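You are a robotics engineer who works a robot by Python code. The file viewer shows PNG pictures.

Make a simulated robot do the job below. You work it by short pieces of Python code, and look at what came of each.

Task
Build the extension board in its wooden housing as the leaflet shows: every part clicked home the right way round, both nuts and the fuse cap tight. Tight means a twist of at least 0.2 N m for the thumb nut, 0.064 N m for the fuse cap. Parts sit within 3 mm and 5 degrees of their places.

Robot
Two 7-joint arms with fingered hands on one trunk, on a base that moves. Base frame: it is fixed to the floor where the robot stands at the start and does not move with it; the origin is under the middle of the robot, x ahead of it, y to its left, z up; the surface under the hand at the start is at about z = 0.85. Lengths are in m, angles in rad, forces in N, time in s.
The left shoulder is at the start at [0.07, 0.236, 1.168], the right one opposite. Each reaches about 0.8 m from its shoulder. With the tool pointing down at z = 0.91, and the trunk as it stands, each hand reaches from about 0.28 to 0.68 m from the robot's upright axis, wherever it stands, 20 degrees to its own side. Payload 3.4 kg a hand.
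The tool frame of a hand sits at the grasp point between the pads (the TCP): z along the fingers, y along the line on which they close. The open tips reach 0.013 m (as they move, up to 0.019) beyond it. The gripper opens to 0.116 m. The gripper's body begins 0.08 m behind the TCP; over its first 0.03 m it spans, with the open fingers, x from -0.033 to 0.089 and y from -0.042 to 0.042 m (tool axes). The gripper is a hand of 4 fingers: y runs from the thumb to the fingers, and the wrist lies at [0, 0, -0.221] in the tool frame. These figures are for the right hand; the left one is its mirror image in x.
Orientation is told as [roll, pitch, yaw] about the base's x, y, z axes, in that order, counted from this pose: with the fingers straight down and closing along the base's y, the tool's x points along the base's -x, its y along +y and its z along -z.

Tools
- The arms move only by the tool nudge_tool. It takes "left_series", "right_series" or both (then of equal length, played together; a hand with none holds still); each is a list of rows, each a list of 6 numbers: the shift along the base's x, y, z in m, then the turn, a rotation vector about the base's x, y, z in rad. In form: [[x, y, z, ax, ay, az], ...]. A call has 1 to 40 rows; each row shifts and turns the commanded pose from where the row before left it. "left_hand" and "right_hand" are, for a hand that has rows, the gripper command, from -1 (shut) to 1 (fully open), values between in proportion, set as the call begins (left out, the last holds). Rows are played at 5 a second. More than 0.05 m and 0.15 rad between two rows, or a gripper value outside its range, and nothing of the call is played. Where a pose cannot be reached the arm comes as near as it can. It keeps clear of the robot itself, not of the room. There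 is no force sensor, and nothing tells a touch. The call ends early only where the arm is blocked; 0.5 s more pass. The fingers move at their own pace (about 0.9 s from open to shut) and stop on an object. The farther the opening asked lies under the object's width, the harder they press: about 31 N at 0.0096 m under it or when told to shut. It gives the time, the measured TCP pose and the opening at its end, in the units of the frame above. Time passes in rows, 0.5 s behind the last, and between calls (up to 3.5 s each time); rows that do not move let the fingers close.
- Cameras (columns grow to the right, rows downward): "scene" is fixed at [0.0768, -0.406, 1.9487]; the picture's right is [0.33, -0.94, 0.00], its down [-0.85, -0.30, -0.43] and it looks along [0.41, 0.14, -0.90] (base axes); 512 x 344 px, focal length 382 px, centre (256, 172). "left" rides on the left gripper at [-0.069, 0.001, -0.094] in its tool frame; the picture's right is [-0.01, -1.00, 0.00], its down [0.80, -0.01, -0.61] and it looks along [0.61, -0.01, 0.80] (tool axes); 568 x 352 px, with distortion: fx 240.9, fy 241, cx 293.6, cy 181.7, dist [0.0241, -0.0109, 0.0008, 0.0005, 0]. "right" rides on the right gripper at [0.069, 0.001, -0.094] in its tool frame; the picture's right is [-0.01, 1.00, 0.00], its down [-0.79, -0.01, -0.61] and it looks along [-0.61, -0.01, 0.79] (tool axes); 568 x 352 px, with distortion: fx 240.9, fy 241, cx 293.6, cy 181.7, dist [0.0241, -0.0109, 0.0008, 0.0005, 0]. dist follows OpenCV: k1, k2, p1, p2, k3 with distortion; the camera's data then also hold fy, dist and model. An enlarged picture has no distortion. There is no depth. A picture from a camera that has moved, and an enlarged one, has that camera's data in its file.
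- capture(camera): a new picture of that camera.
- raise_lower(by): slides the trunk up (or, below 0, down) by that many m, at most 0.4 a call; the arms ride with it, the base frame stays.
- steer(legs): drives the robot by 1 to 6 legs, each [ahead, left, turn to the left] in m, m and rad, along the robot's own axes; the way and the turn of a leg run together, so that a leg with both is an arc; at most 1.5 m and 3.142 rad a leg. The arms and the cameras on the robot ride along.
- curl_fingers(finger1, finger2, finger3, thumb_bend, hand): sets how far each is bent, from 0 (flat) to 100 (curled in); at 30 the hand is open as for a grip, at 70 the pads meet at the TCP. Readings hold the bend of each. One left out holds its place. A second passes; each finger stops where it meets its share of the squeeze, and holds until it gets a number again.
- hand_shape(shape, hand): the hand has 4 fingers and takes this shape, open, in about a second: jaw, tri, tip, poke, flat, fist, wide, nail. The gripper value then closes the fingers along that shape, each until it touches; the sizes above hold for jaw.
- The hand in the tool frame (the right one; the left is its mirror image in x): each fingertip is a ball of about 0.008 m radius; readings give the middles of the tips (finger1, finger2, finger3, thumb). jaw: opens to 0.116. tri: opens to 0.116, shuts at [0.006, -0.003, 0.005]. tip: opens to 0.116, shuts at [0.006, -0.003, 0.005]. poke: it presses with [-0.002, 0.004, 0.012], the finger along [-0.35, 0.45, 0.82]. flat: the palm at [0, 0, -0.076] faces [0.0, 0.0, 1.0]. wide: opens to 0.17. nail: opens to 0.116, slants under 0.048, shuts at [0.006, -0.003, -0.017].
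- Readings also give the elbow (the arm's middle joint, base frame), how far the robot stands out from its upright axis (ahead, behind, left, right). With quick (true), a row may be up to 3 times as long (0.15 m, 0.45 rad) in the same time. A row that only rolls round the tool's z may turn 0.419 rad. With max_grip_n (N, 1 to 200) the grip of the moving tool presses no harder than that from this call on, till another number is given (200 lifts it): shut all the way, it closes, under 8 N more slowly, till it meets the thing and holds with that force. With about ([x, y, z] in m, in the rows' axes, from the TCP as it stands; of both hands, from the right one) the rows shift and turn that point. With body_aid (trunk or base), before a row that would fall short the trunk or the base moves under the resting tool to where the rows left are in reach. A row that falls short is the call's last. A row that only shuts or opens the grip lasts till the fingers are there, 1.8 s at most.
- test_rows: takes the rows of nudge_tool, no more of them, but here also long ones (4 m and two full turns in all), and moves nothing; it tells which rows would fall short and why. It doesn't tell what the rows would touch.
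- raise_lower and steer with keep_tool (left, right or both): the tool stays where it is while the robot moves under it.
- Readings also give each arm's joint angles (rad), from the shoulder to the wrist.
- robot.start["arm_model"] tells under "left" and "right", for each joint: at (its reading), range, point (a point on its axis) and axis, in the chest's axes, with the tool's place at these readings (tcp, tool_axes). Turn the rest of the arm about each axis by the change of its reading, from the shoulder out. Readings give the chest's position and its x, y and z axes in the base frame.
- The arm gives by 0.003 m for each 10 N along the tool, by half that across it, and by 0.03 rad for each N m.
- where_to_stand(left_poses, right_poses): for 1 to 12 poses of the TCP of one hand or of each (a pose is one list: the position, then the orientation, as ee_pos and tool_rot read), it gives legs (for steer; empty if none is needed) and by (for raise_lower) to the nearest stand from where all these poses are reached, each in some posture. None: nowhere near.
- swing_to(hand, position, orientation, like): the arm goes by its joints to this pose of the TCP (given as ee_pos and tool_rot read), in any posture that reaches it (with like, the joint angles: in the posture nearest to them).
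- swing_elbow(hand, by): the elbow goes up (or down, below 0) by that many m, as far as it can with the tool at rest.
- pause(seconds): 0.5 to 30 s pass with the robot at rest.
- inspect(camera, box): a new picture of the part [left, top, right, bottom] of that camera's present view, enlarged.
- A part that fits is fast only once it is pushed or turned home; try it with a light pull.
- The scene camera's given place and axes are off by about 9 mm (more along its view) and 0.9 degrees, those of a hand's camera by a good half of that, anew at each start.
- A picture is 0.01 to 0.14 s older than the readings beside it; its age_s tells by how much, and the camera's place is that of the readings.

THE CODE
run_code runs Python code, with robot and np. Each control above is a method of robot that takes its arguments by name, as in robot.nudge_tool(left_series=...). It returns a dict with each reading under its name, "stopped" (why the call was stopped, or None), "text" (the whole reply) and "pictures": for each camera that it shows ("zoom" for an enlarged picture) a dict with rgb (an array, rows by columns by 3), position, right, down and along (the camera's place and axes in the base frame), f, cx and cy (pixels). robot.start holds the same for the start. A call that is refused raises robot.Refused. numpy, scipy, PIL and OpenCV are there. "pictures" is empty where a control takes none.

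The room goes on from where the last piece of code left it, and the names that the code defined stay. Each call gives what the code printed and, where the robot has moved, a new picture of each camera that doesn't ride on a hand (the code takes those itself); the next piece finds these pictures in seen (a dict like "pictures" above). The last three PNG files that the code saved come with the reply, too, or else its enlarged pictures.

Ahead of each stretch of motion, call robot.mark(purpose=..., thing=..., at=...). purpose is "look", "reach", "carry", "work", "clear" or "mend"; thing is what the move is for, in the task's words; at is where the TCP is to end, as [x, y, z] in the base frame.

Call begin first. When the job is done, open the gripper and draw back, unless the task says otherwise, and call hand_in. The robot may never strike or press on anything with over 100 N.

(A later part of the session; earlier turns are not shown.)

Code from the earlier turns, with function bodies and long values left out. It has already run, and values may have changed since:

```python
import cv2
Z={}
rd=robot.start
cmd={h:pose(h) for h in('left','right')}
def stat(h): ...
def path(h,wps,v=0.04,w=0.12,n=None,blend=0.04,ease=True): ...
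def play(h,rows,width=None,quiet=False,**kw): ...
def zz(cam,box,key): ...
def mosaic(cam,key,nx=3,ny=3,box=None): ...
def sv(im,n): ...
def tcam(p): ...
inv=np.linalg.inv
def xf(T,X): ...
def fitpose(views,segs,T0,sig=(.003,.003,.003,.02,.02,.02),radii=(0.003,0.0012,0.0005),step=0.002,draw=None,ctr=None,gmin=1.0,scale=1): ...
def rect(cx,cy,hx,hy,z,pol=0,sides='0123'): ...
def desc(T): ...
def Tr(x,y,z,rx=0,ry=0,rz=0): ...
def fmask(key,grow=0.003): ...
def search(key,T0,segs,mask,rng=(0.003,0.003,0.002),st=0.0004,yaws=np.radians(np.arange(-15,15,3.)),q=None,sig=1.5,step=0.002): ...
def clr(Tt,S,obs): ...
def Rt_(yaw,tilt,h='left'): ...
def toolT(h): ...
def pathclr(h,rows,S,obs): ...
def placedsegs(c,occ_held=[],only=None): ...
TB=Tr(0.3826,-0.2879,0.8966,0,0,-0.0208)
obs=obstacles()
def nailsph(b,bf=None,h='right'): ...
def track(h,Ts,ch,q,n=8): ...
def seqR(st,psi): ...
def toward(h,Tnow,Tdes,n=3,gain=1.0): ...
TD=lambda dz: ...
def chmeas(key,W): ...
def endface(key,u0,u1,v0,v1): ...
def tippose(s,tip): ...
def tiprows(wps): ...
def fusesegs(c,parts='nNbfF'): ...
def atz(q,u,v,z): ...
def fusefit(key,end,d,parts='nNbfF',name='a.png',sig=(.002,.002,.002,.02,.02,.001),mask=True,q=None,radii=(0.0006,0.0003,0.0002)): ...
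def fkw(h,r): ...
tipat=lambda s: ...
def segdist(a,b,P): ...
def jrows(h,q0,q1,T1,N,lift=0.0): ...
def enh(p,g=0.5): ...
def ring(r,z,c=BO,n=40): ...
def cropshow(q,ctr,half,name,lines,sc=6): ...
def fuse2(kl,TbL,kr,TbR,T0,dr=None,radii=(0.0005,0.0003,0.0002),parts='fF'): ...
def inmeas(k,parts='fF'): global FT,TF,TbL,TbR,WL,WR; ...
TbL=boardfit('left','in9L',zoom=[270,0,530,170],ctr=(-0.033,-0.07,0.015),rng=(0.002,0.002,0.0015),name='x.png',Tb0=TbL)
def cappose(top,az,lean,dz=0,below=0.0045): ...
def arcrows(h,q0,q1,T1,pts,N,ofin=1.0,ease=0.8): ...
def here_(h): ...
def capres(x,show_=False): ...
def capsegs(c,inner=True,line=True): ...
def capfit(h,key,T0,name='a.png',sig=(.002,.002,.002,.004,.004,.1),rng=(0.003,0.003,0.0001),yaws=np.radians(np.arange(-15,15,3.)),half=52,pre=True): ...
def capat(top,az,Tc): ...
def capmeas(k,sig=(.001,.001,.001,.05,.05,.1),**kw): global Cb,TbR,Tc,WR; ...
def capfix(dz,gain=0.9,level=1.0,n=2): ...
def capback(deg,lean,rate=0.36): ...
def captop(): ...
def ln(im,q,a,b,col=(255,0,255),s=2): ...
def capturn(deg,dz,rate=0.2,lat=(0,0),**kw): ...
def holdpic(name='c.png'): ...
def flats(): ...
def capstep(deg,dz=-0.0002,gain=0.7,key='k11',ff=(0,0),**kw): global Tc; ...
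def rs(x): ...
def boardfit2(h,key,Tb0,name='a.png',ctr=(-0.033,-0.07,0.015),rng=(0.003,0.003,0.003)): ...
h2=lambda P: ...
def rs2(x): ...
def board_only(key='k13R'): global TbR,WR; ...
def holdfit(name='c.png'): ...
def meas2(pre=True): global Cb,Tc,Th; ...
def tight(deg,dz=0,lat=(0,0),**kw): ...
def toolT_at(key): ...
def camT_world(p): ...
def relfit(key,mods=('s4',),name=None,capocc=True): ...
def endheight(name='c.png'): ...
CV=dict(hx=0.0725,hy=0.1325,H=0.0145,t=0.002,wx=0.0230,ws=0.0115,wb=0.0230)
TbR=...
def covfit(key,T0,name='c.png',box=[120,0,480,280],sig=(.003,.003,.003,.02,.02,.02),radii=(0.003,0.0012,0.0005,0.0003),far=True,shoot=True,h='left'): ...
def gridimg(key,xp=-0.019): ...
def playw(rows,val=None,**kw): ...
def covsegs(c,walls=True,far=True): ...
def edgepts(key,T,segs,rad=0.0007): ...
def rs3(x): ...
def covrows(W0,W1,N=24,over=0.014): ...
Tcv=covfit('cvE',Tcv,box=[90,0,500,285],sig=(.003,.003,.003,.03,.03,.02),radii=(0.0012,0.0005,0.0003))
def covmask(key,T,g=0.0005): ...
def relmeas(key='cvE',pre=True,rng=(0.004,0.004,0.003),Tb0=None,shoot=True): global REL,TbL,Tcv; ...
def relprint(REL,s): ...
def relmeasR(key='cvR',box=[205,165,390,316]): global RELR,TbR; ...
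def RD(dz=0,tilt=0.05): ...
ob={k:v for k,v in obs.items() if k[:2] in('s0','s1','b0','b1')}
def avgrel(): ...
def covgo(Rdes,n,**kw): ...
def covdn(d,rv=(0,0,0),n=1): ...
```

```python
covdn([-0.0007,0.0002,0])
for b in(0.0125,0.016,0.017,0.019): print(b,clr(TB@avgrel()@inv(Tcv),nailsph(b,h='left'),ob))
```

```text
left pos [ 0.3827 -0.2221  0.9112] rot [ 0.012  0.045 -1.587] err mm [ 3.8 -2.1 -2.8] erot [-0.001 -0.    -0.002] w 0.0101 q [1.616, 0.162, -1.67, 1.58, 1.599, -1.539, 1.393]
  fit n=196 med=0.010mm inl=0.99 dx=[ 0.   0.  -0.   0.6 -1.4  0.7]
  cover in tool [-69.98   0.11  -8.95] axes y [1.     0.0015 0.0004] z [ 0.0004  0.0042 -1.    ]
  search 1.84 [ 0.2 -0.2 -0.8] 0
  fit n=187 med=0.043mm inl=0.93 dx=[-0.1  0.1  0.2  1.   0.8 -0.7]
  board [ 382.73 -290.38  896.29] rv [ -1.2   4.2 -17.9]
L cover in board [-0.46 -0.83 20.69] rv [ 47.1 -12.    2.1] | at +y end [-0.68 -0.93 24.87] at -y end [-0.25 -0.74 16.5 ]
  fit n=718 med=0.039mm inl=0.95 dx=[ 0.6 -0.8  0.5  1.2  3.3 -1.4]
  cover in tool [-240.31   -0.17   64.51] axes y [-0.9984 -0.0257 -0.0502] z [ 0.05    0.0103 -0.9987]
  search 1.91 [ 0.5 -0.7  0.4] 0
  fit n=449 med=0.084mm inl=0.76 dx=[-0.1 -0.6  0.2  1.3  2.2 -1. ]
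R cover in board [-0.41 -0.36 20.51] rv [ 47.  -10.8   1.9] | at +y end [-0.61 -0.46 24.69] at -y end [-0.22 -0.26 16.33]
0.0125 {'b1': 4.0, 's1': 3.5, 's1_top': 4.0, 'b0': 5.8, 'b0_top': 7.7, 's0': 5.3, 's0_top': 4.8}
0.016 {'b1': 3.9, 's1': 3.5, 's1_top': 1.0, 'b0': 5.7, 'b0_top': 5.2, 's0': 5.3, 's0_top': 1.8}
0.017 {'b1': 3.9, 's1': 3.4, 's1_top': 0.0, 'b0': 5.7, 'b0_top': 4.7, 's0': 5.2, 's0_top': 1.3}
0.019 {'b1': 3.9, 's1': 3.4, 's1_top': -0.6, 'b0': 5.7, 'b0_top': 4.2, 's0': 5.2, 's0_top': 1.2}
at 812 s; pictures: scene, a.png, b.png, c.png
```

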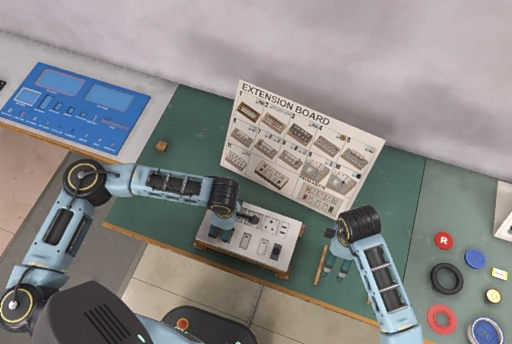

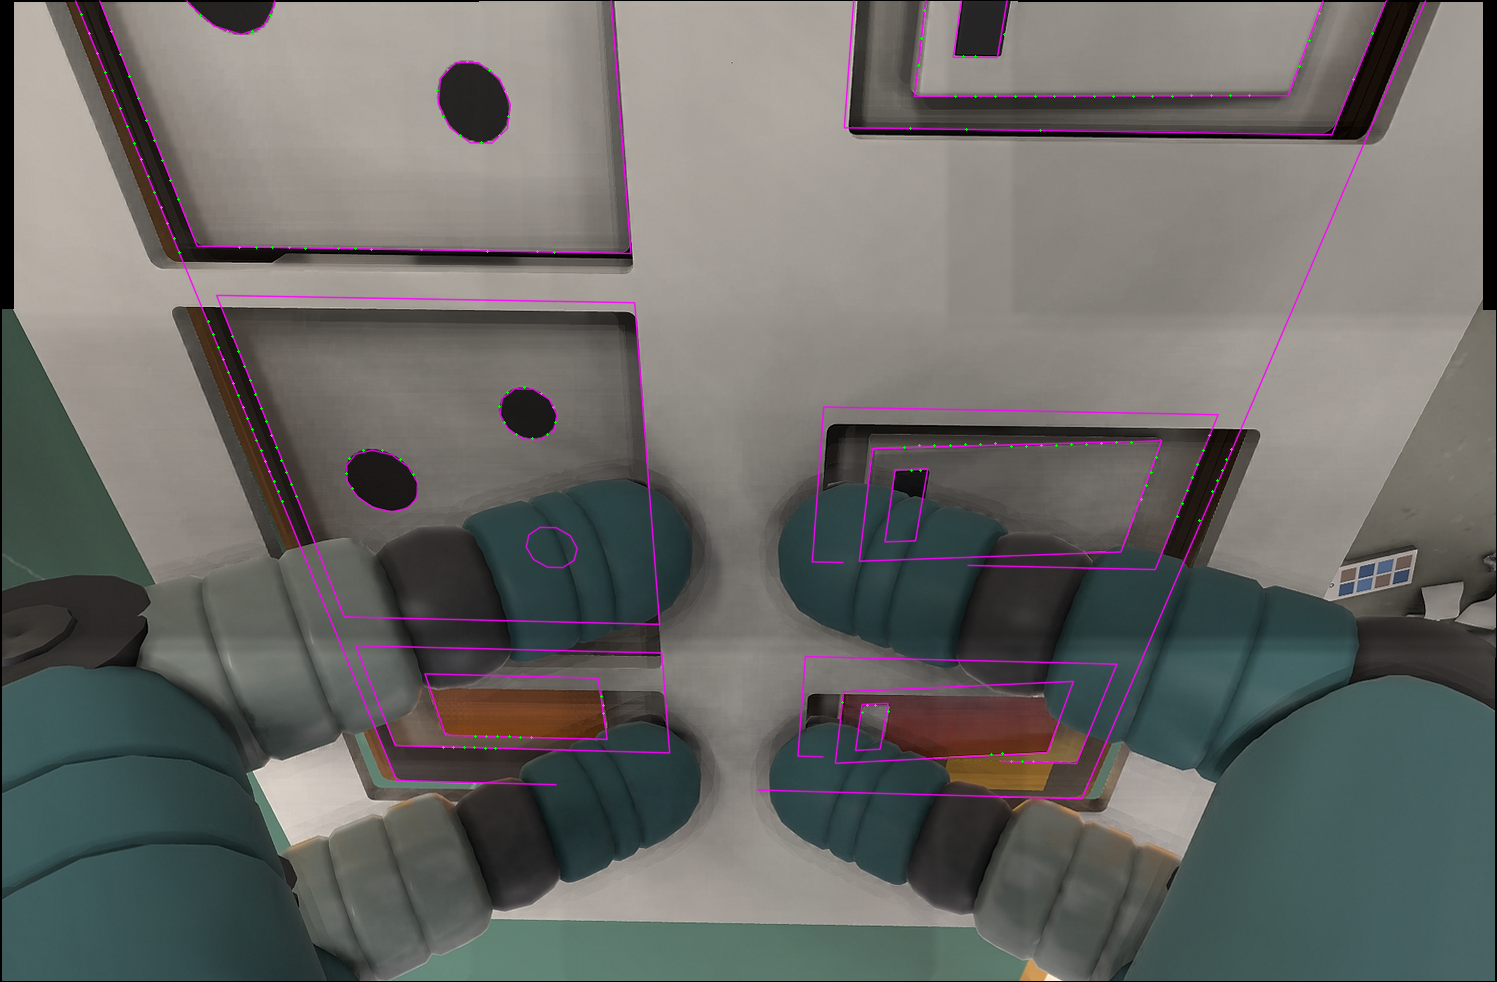

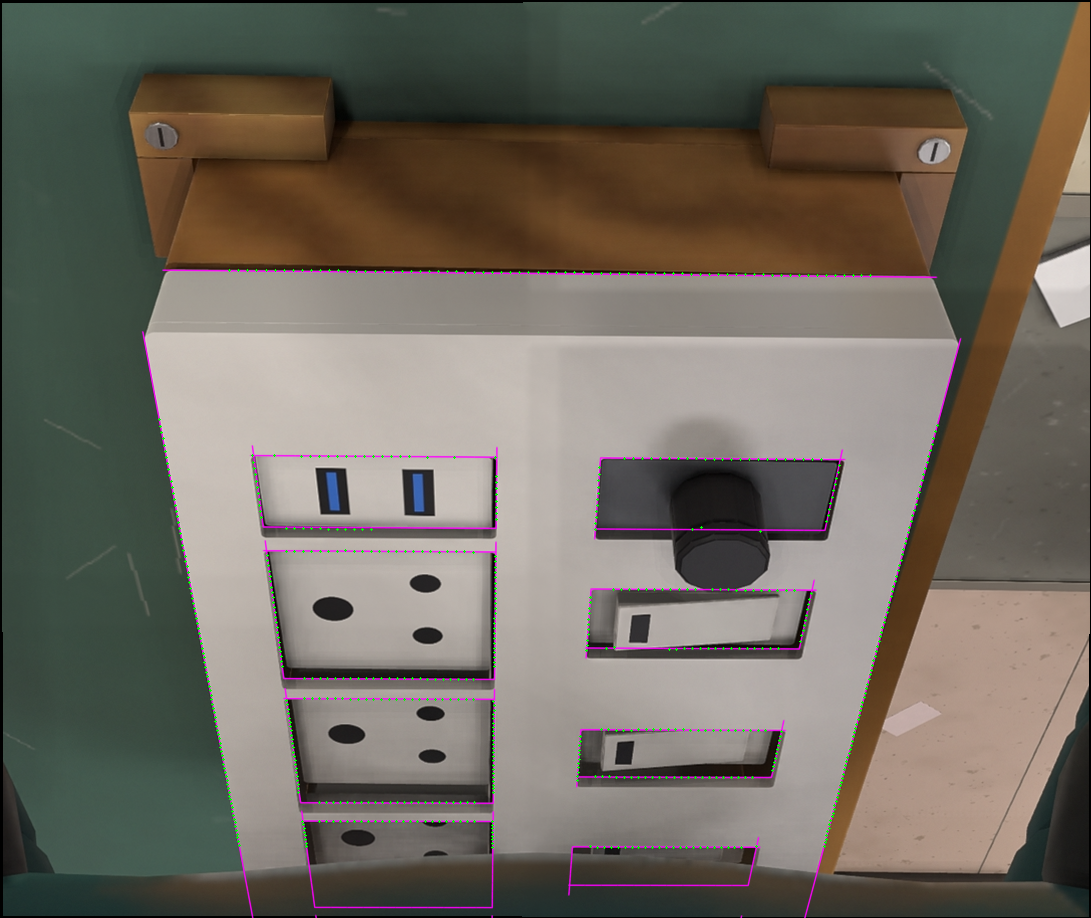

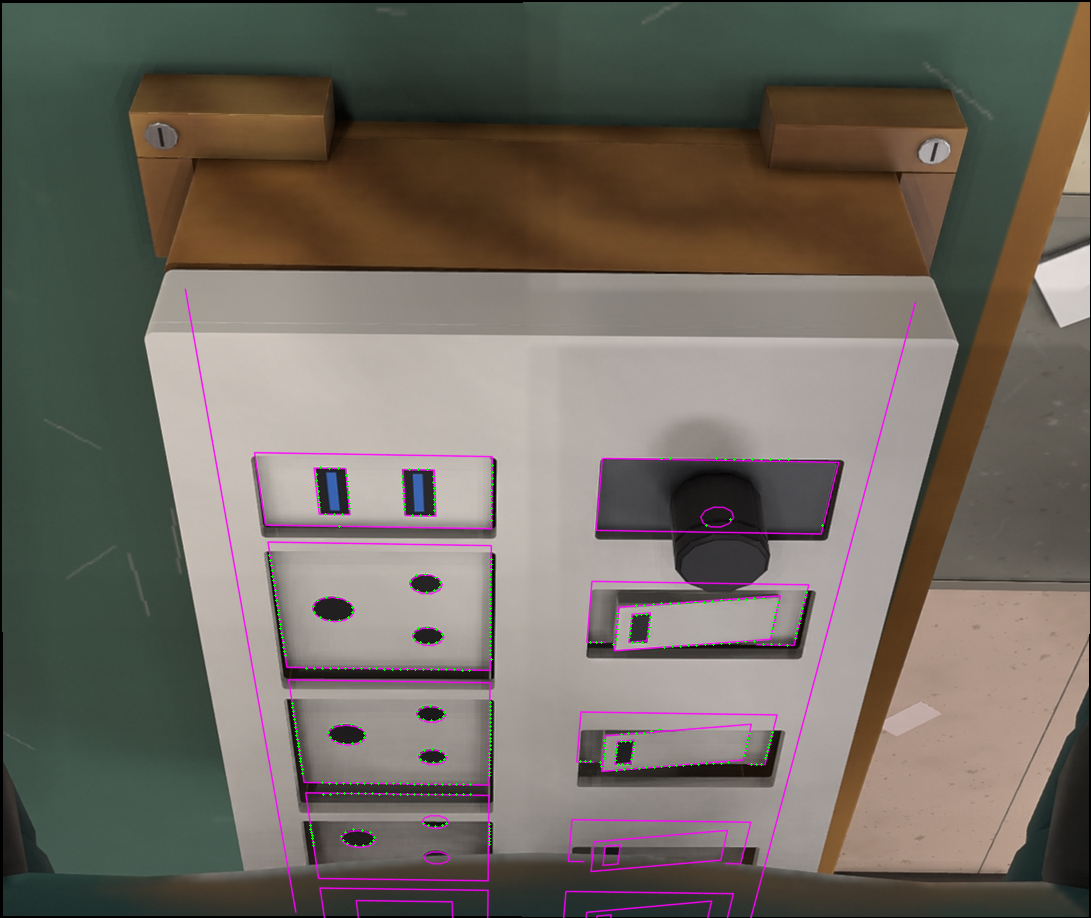

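```python
P=cmd['left'][0];robot.mark(purpose='clear',thing='white cover',at=[float(x) for x in P])
play('left',[[0]*6],width=0.016);print(rd['left_fingertips'])
Tcv=TbL@Tr(0,0,0.0147)
def relmeas2(key='cvF',box=[90,0,500,285]):
    global Tcv,TbL,REL
    mosaic('left',key,3,3,box);q=tcam(Z[key]);m=fmask(key)
    segs=placedsegs(xf(inv(TbL),q['position']));dr={}
    TbL=fitpose([(key,q,m)],segs,TbL,sig=(.002,.002,.002,.006,.006,.01),radii=(0.0012,0.0005,0.0003),draw=dr,ctr=(0,0.03,0.015));sv(dr[key],'a.png')
relmeas2()
mosaic('right','cvR',2,3,[205,165,390,316]);sv(Z['cvR']['rgb'],'b.png')
```

```text
left pos [ 0.3827 -0.222   0.9112] rot [ 0.012  0.044 -1.584] err mm [ 3.8 -2.  -2.8] erot [-0.002 -0.     0.001] w 0.0163 q [1.616, 0.164, -1.669, 1.581, 1.599, -1.538, 1.393]
[[-0.0192, 0.0161, -0.0179], [0.0189, 0.0168, -0.0191], [0.0187, -0.0168, -0.0187], [-0.0187, -0.0152, -0.0178]]
  fit n=239 med=0.038mm inl=0.95 dx=[ 0.1 -0.1 -0.2  0.7 -1.2  0.4]
at 813 s; pictures: scene, a.png, b.png
```

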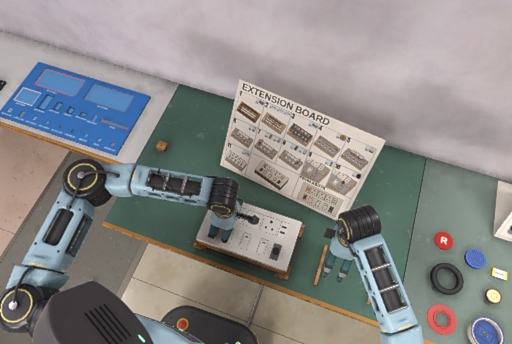

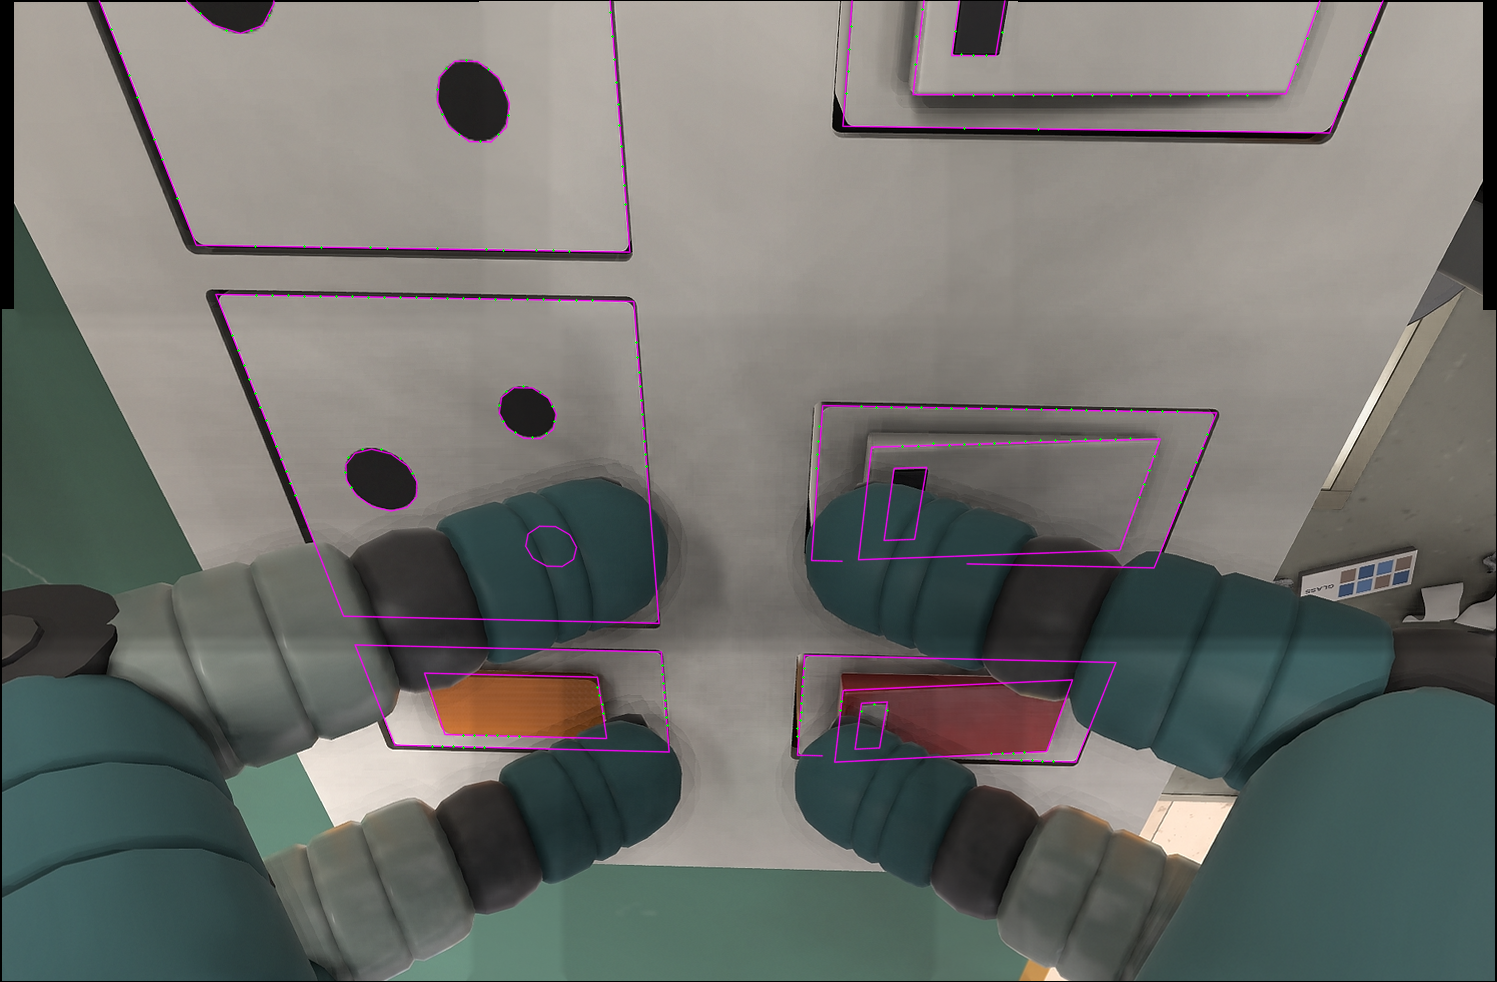

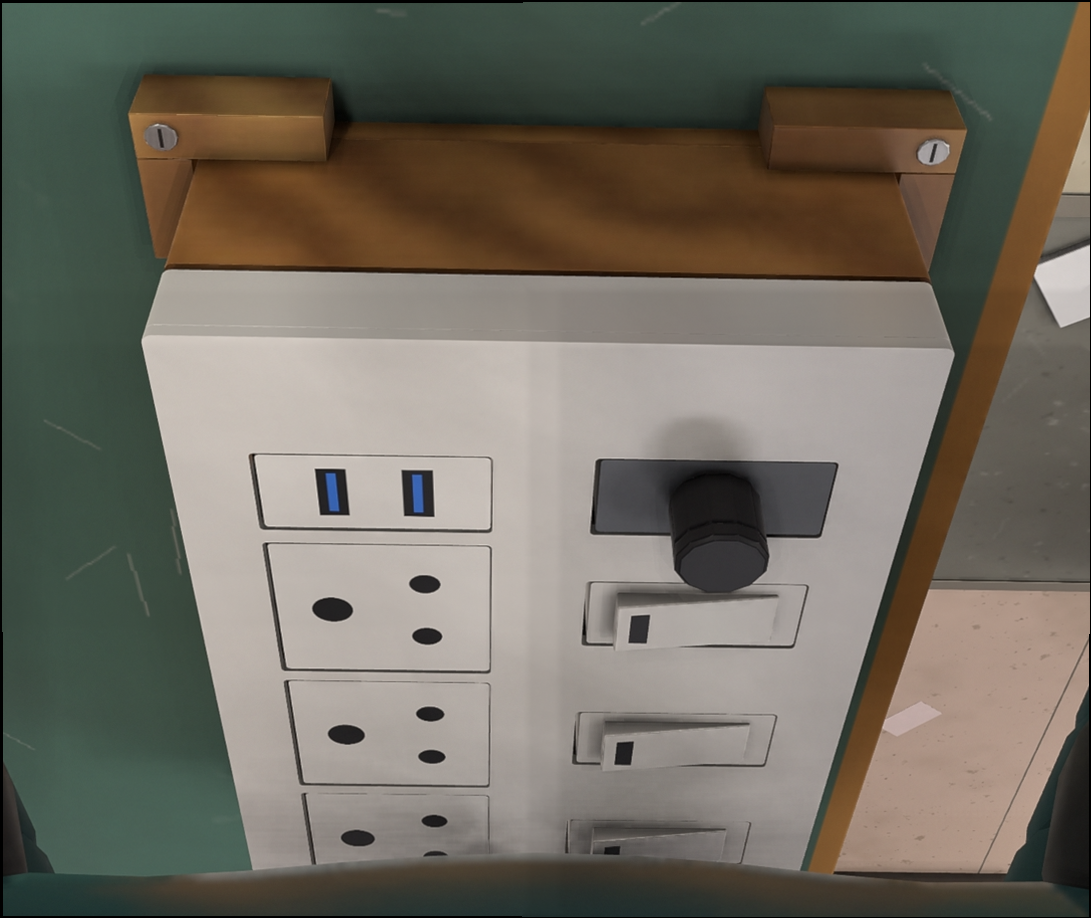

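```python
def outsegs(c):
    hx,hy=CV['hx'],CV['hy'];sd=('0' if c[1]>-hy else '')+('1' if c[0]<hx else '')+('2' if c[1]<hy else '')+('3' if c[0]>-hx else '')
    return rect(0,0,hx,hy,0,0,sd)+(rect(0,0,hx,hy,0,0,'0') if '0' not in sd else [])
def seatmeas2(h,key,Tb0,box,name,z0=0.0145,rad=(0.002,0.001,0.0005,0.0003),n=(3,3)):
    mosaic(h,key,n[0],n[1],box);q=tcam(Z[key]);m=fmask(key);dr={};c=xf(inv(Tb0),q['position'])
    segs=[s for s in placedsegs(c)];ctr=(0,float(np.clip(c[1]+0.04,-0.06,0.06)),0.015)
    Tb=search(key,Tb0@Tr(*ctr),[(np.array(s[0])-ctr,np.array(s[1])-ctr,0) for s in segs],m,(0.003,0.003,0.002),yaws=[-0.008,0,0.008],step=0.003)@Tr(*-np.array(ctr))
    inner=[s for s in segs if np.linalg.norm(np.array(s[0])-s[1])<0.02 or abs(s[0][2]-0.015)>0.0004]
    Tb=fitpose([(key,q,m)],segs,Tb,sig=(.002,.002,.002,.004,.004,.01),radii=(0.0005,0.0003),ctr=ctr)
    Tb=fitpose([(key,q,m)],inner,Tb,sig=(.001,.001,.001,.003,.003,.005),radii=(0.0004,0.0003),draw=dr,ctr=ctr)
    T=fitpose([(key,q,m)],outsegs(c),Tb@Tr(0,0,z0),sig=(.001,.0007,.002,.002,.01,.005),radii=rad,draw=dr,ctr=ctr);sv(dr[key],name)
    R_=inv(Tb)@T;print(h,'cover in board',desc(R_),'height here %.2f'%(xf(R_,np.array([0,ctr[1],0]))[2]*1000));return Tb,R_
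TbL,R_=seatmeas2('left','cvF',TbL,[60,0,530,285],'a.png')
TbR,R2_=seatmeas2('right','cvR',TbR,[205,165,390,316],'b.png',n=(2,3))
RL2=Rt_(1.5*np.pi-0.018,0,'left');P,R=cmd['left']
tg=P+R@xf(TbL,np.array([-0.004,0,0.015]));print(tg,P)
P1=tg+np.array([0,0,-0.0095+0.007])
rows=path('left',[(P+[0,0,0.006],R),(P1+[0,0,0.003],RL2),(P1,RL2)],v=0.02,blend=0.008);print(np.round(np.array(rows)*1000,1))
print(pathclr('left',rows,nailsph(0.006,h='left'),{k:v for k,v in obs.items() if k[0] in'sb'}))
```

```text
search 1.87 [-0.2 -0.2  0. ] 0
  fit n=239 med=0.037mm inl=0.94 dx=[ 0.2  0.2  0.  -0.1 -0.2  0.1]
  fit n=103 med=0.056mm inl=0.83 dx=[-0.  -0.   0.  -0.6 -0.7 -1.7]
  fit n=66 med=0.007mm inl=1.00 dx=[ 0.4  0.3  0.5  1.  -1.1  0.5]
left cover in board [ 0.41  0.31 14.98] rv [ 1.  -1.1  0.5] height here 15.02
  search 1.77 [ 0.2 -1.4  0.4] 0
  fit n=744 med=0.103mm inl=0.82 dx=[ 0.3 -0.2  0.5 -1.7  2.2 -0.9]
  fit n=288 med=0.081mm inl=0.79 dx=[ 0.1 -0.   0.  -0.4  2.2  0.1]
  fit n=267 med=0.010mm inl=1.00 dx=[ 0.4  1.3  0.   3.5 -2.4  0.1]
right cover in board [ 0.42  1.33 14.73] rv [ 3.5 -2.4  0.1] height here 14.52
[ 0.3744 -0.2896  0.914 ] [ 0.3789 -0.22    0.914 ]
[[ -0.1  -1.3   5.   -0.3   0.1  -0. ]
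 [ -0.9 -13.7  -0.2  -9.6   2.6  -0.7]
 [ -1.2 -18.2  -1.5 -12.    3.2  -0.9]
 [ -1.2 -18.2  -1.5 -12.    3.2  -0.9]
 [ -0.9 -14.5  -1.2  -9.6   2.6  -0.7]
 [ -0.2  -3.5  -3.2  -2.2   0.6  -0.2]]
{'b2': 12.3, 'b1': 14.6, 'b3': 13.3, 's3': 14.4, 's3_top': 16.7, 's2': 5.1, 's2_top': 6.1, 's1': 8.8, 's1_top': 7.6, 'b0': 15.9, 'b0_top': 17.5, 's0': 10.5, 's0_top': 9.3}
at 813 s; pictures: a.png, b.png
```

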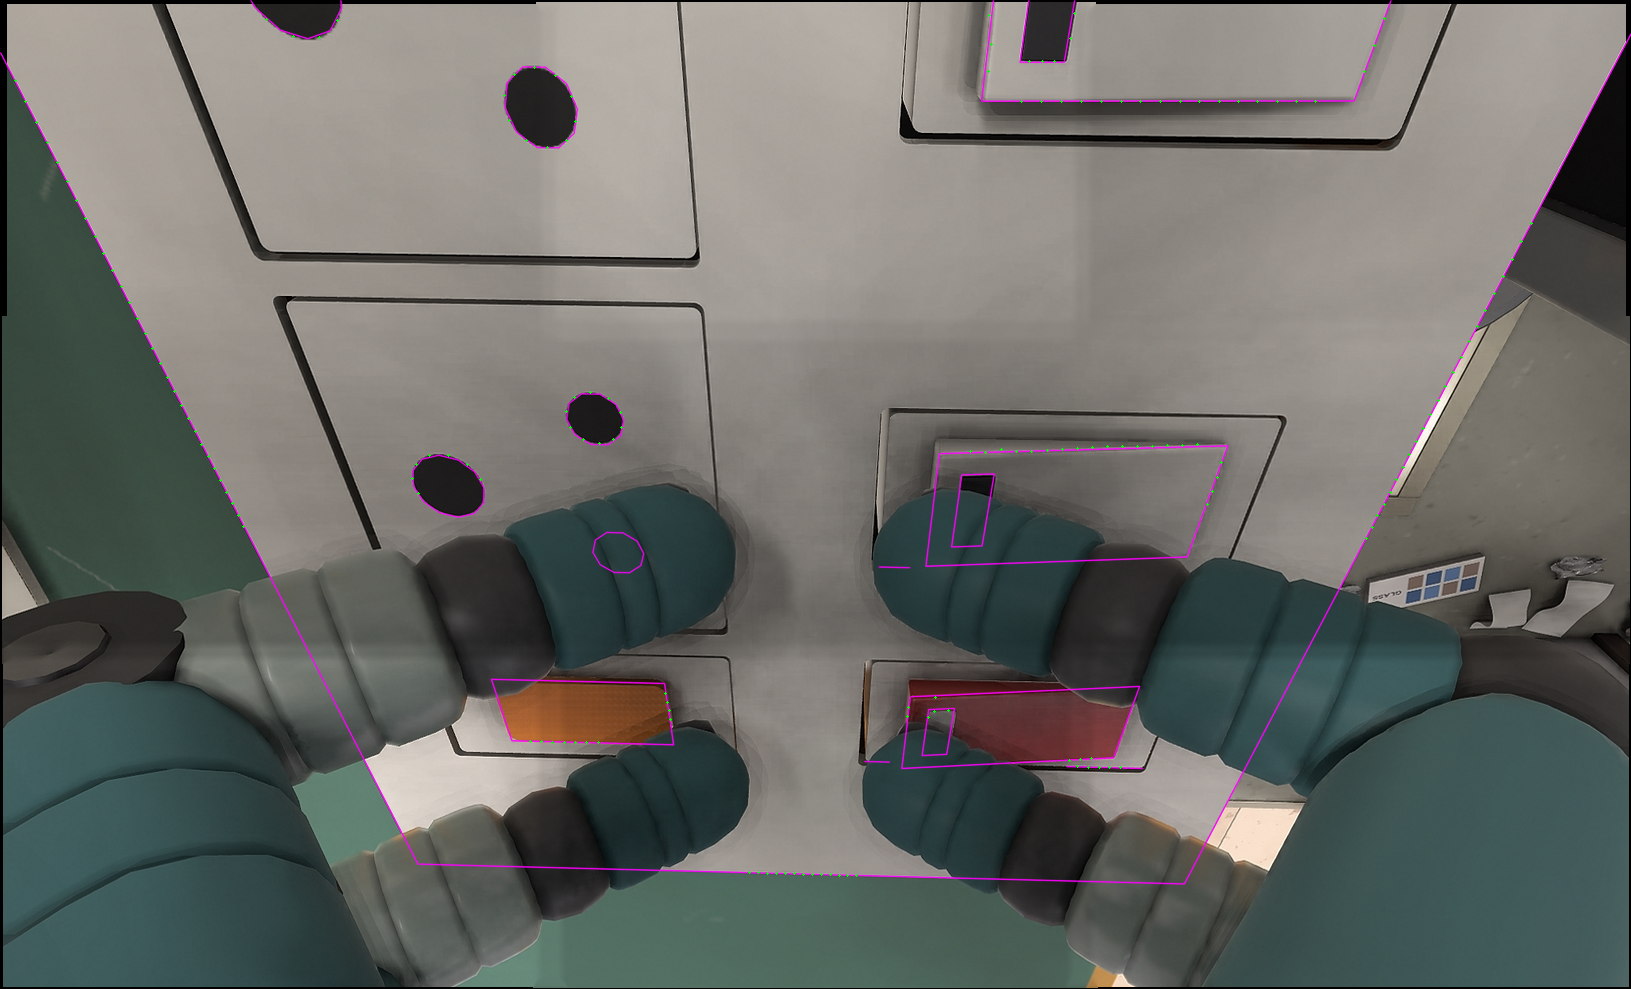

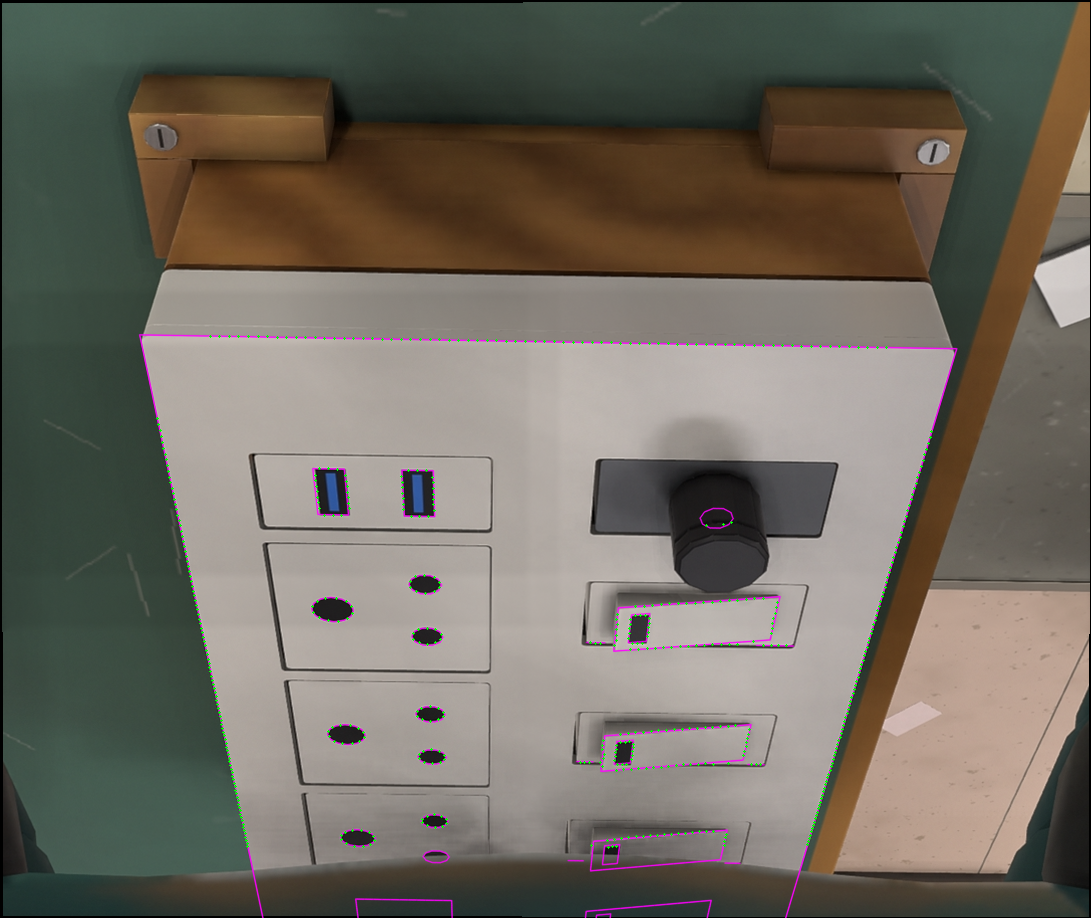

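```python
zz('right',[235,198,361,226],'gap0')
robot.mark(purpose='reach',thing='white cover',at=[float(x) for x in P1])
W=toolT('left')@TbL
play('left',rows,width=0.0,max_grip_n=28);print(rd['left_fingertips'])
TbL,R_=seatmeas2('left','cvF',inv(toolT('left'))@W,[60,0,530,285],'a.png')
print('tool in board',desc(inv(TbL)),np.round(TbL[:3,2],4))
```

```text
left pos [ 0.3782 -0.2914  0.909 ] rot [ 0.003  0.001 -1.592] err mm [ 3.8 -1.8 -2.5] erot [ 0.001 -0.003 -0.003] w 0.0 q [1.574, -0.052, -1.641, 1.36, 1.592, -1.52, 1.384]
[[-0.0187, 0.0048, -0.0179], [0.0194, 0.0047, -0.019], [0.0192, -0.0045, -0.0191], [-0.0191, -0.0045, -0.0194]]
  search 1.86 [ 0.2 -0.2  0.4] 0
  fit n=284 med=0.045mm inl=0.93 dx=[-0.1  0.1 -0.1  1.5  1.1  2.2]
  fit n=109 med=0.050mm inl=0.90 dx=[-0.1 -0.   0.1  0.8 -2.5 -0.3]
  fit n=44 med=0.007mm inl=1.00 dx=[ 0.3 -0.   0.4 -0.4 -2.1 -0.4]
left cover in board [ 0.32 -0.01 14.88] rv [-0.4 -2.1 -0.4] height here 14.90
tool in board [-3.85  0.13 11.5 ] rv [2225.7 2216.5    5.5] [ 0.0022  0.0028 -1.    ]
at 815 s; pictures: scene, a.png
```

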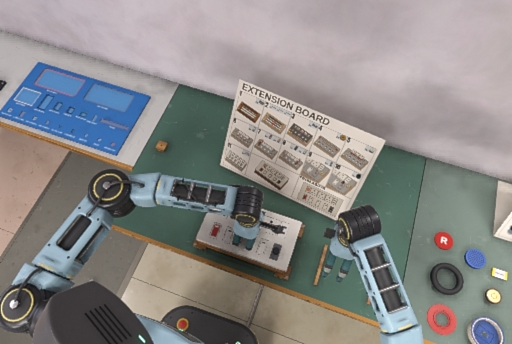

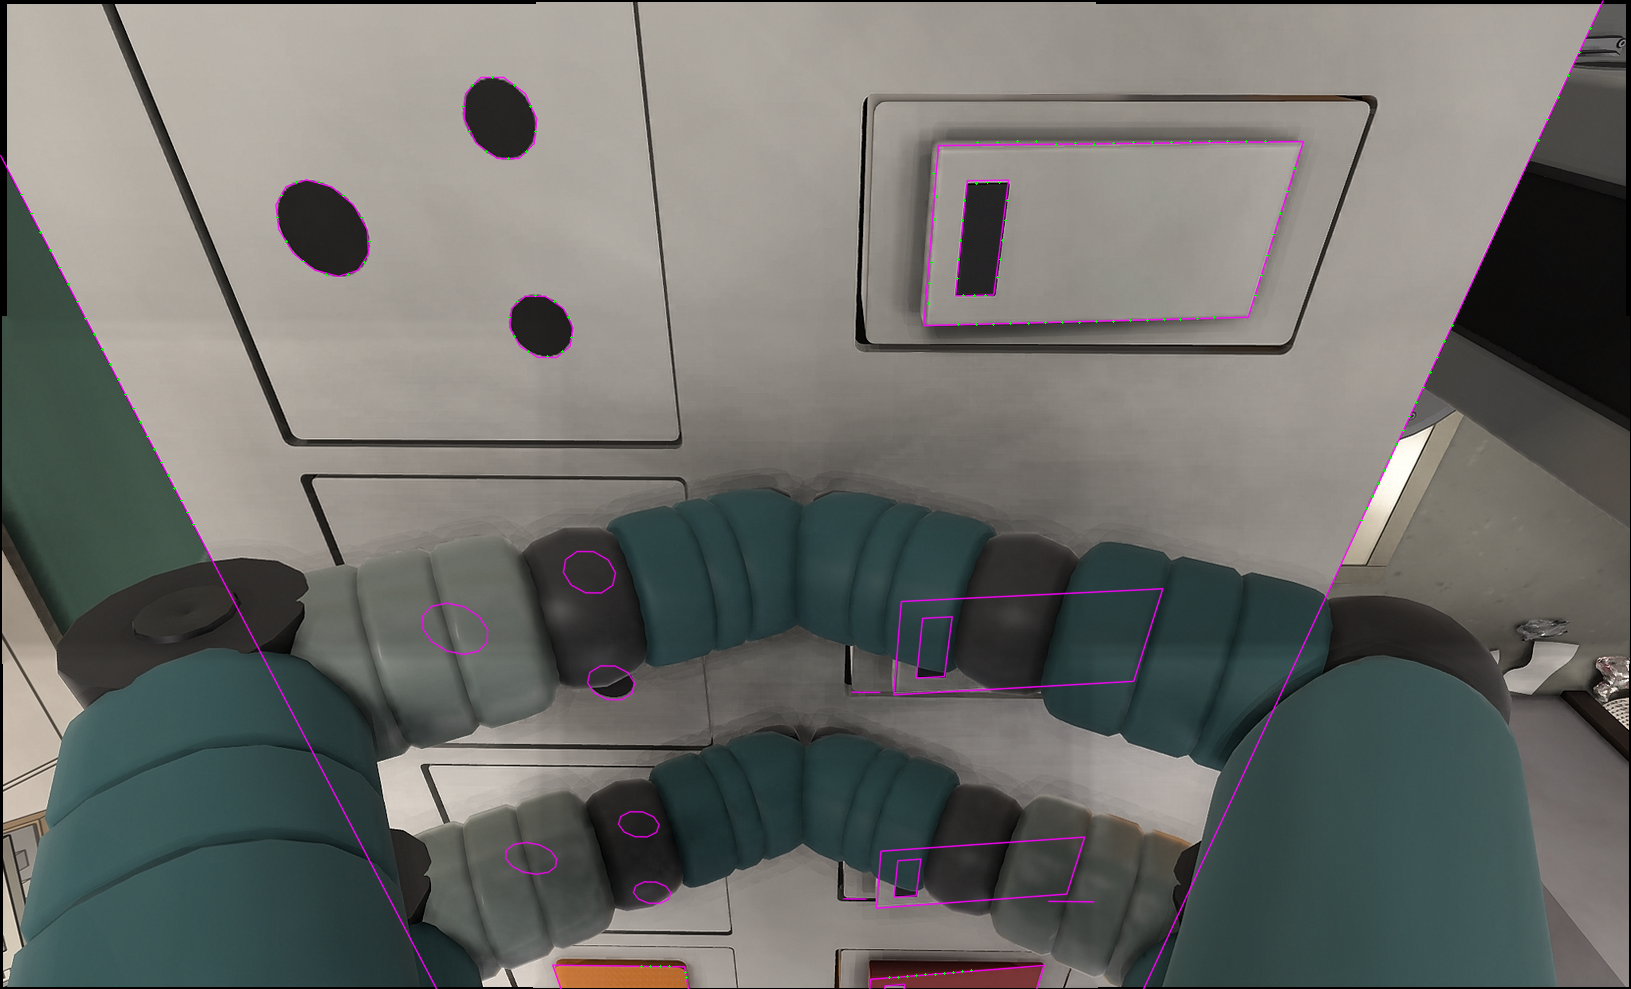

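```python
P=cmd['left'][0];robot.mark(purpose='work',thing='white cover',at=[float(x) for x in P+[0,0,-0.008]])
W=toolT('left')@TbL
play('left',[[0,0,-0.0025,0,0,0]]*7+[[0]*6]);print(rd['left_fingertips'])
TbL,R_=seatmeas2('left','cvF',inv(toolT('left'))@W,[60,0,530,285],'a.png',z0=0.014)
print('tool in board',desc(inv(TbL)),np.round(TbL[:3,2],4))
zz('right',[235,198,361,226],'gap1')
def gapcmp(keys,name='b.png'): sv(cv2.resize(np.vstack([Z[k]['rgb'][110:250] for k in keys]),None,fx=2,fy=2,interpolation=cv2.INTER_CUBIC),name)
gapcmp(['gap0','gap1'])
```

```text
left pos [ 0.3783 -0.2908  0.901 ] rot [ 0.006 -0.003 -1.591] err mm [ 3.9 -1.2  7. ] erot [-0.003 -0.006 -0.002] w 0.0 q [1.574, -0.052, -1.663, 1.358, 1.593, -1.494, 1.381]
[[-0.0191, 0.0046, -0.0187], [0.0194, 0.0047, -0.019], [0.0192, -0.0045, -0.0191], [-0.0191, -0.0045, -0.0194]]
  search 1.77 [ 0.6  0.2 -0.8] 0
  fit n=248 med=0.034mm inl=0.96 dx=[-0.2 -0.1  0.4 -1.2  0.7 -1.4]
  fit n=102 med=0.054mm inl=0.96 dx=[-0.1 -0.   0.1 -0.6 -0.8 -0.6]
  fit n=38 med=0.009mm inl=1.00 dx=[ 0.3  0.  -0.2  0.3 -2.5  0.4]
left cover in board [ 0.35  0.   13.83] rv [ 0.3 -2.5  0.4] height here 13.82
tool in board [-4.18  0.38  4.49] rv [2219.6 2213.9    6.1] [-0.0019  0.0074 -1.    ]
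at 817 s; pictures: scene, a.png, b.png
```

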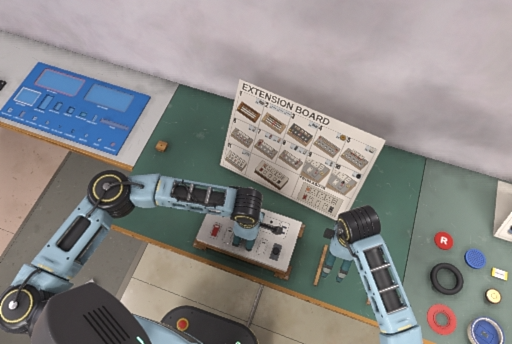

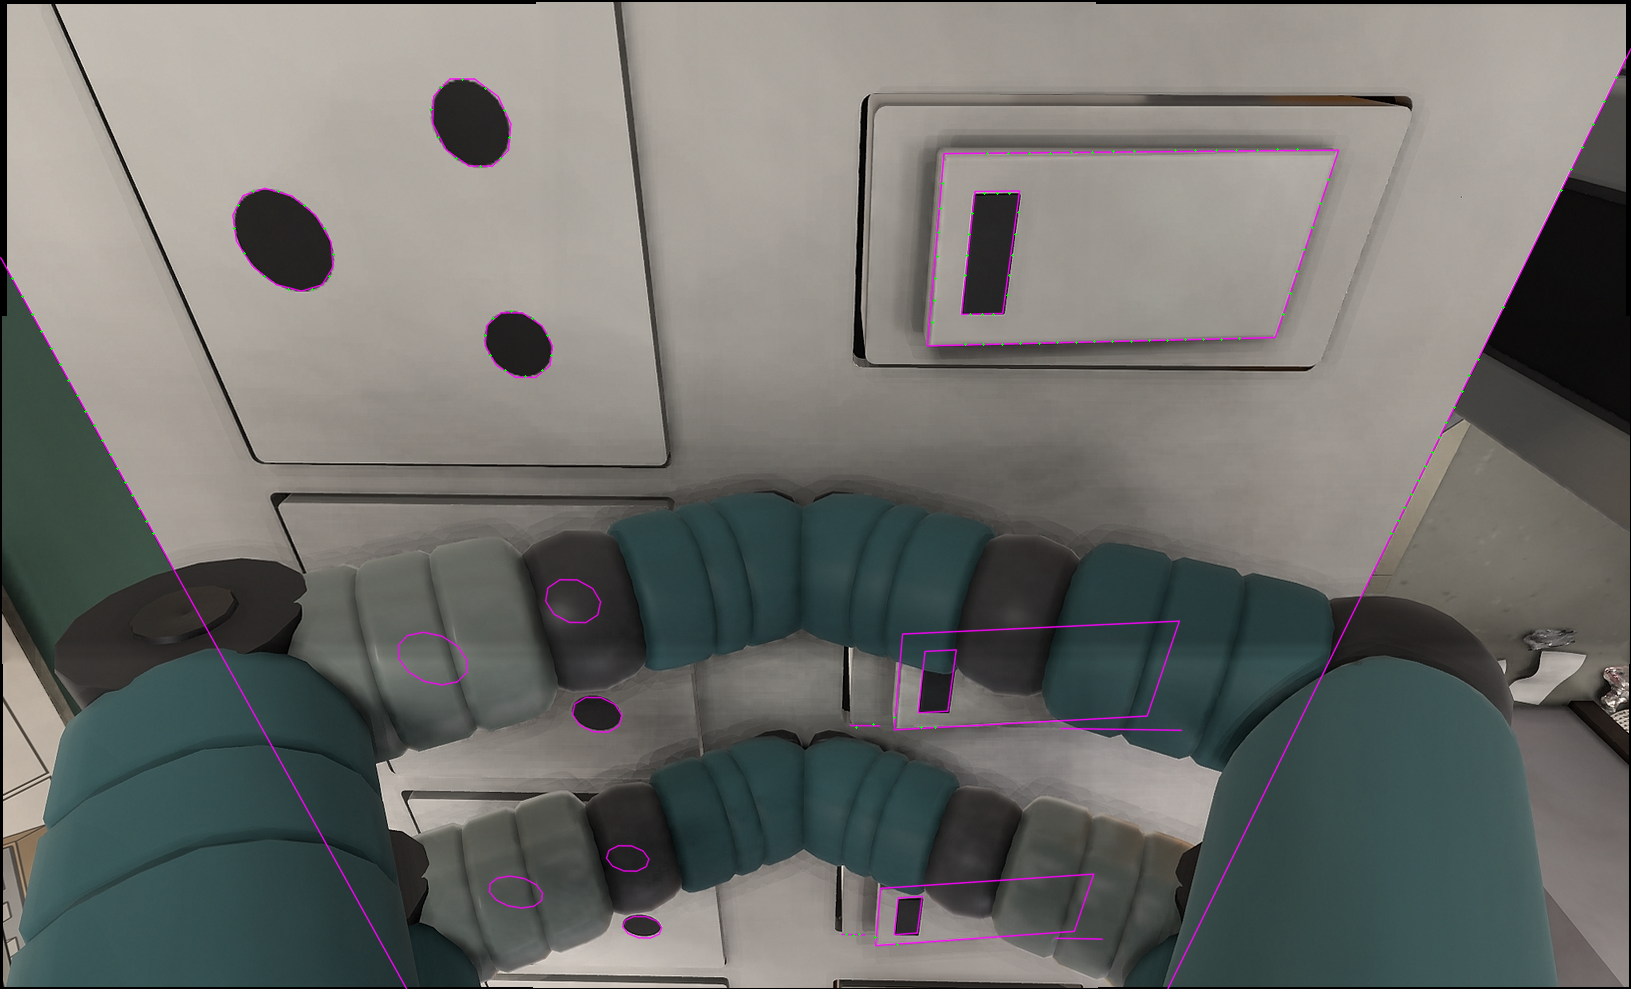

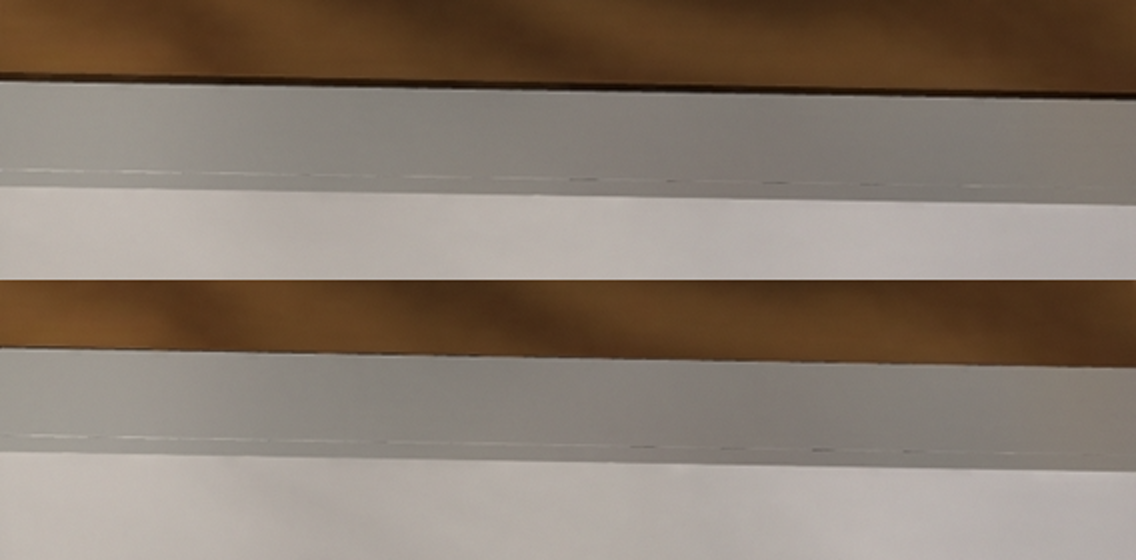

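```python
stat('left')
P=cmd['left'][0];robot.mark(purpose='clear',thing='white cover',at=[float(x) for x in P+[0,0,0.03]])
W=toolT('left')@TbL
play('left',[[0,0,0.003,0,0,0],[0,0,0.004,0,0,0],[0,0,0.005,0,0,0],[0,0,0.007,0,0,0],[0,0,0.007,0,0,0],[0,0,0.004,0,0,0]])
TbL,R_=seatmeas2('left','cvF',inv(toolT('left'))@W,[60,0,530,285],'a.png',z0=0.0142)
zz('right',[235,198,361,226],'gap2');gapcmp(['gap0','gap1','gap2'])
```

```text
left pos [ 0.3783 -0.2908  0.901 ] rot [ 0.006 -0.003 -1.591] err mm [ 3.9 -1.2  7. ] erot [-0.003 -0.006 -0.002] w 0.0 q [1.574, -0.052, -1.663, 1.358, 1.593, -1.494, 1.381]
left pos [ 0.3765 -0.2899  0.9214] rot [ 0.005  0.004 -1.592] err mm [ 2.1 -0.3 -2.6] erot [ 0.004 -0.005 -0.003] w 0.0 q [1.606, -0.049, -1.628, 1.37, 1.618, -1.536, 1.386]
  search 1.88 [-0.6  0.2 -0.4] 0
  fit n=279 med=0.036mm inl=0.91 dx=[-0.   0.2 -0.   1.9  1.7  2.1]
  fit n=112 med=0.048mm inl=0.79 dx=[-0.  -0.   0.1 -0.6  1.   0.1]
  fit n=71 med=0.006mm inl=1.00 dx=[ 0.4 -0.  -0.4  1.2 -2.5 -0.3]
left cover in board [ 0.44  0.02 13.85] rv [ 1.2 -2.5 -0.3] height here 13.82
at 818 s; pictures: scene, a.png, b.png
```

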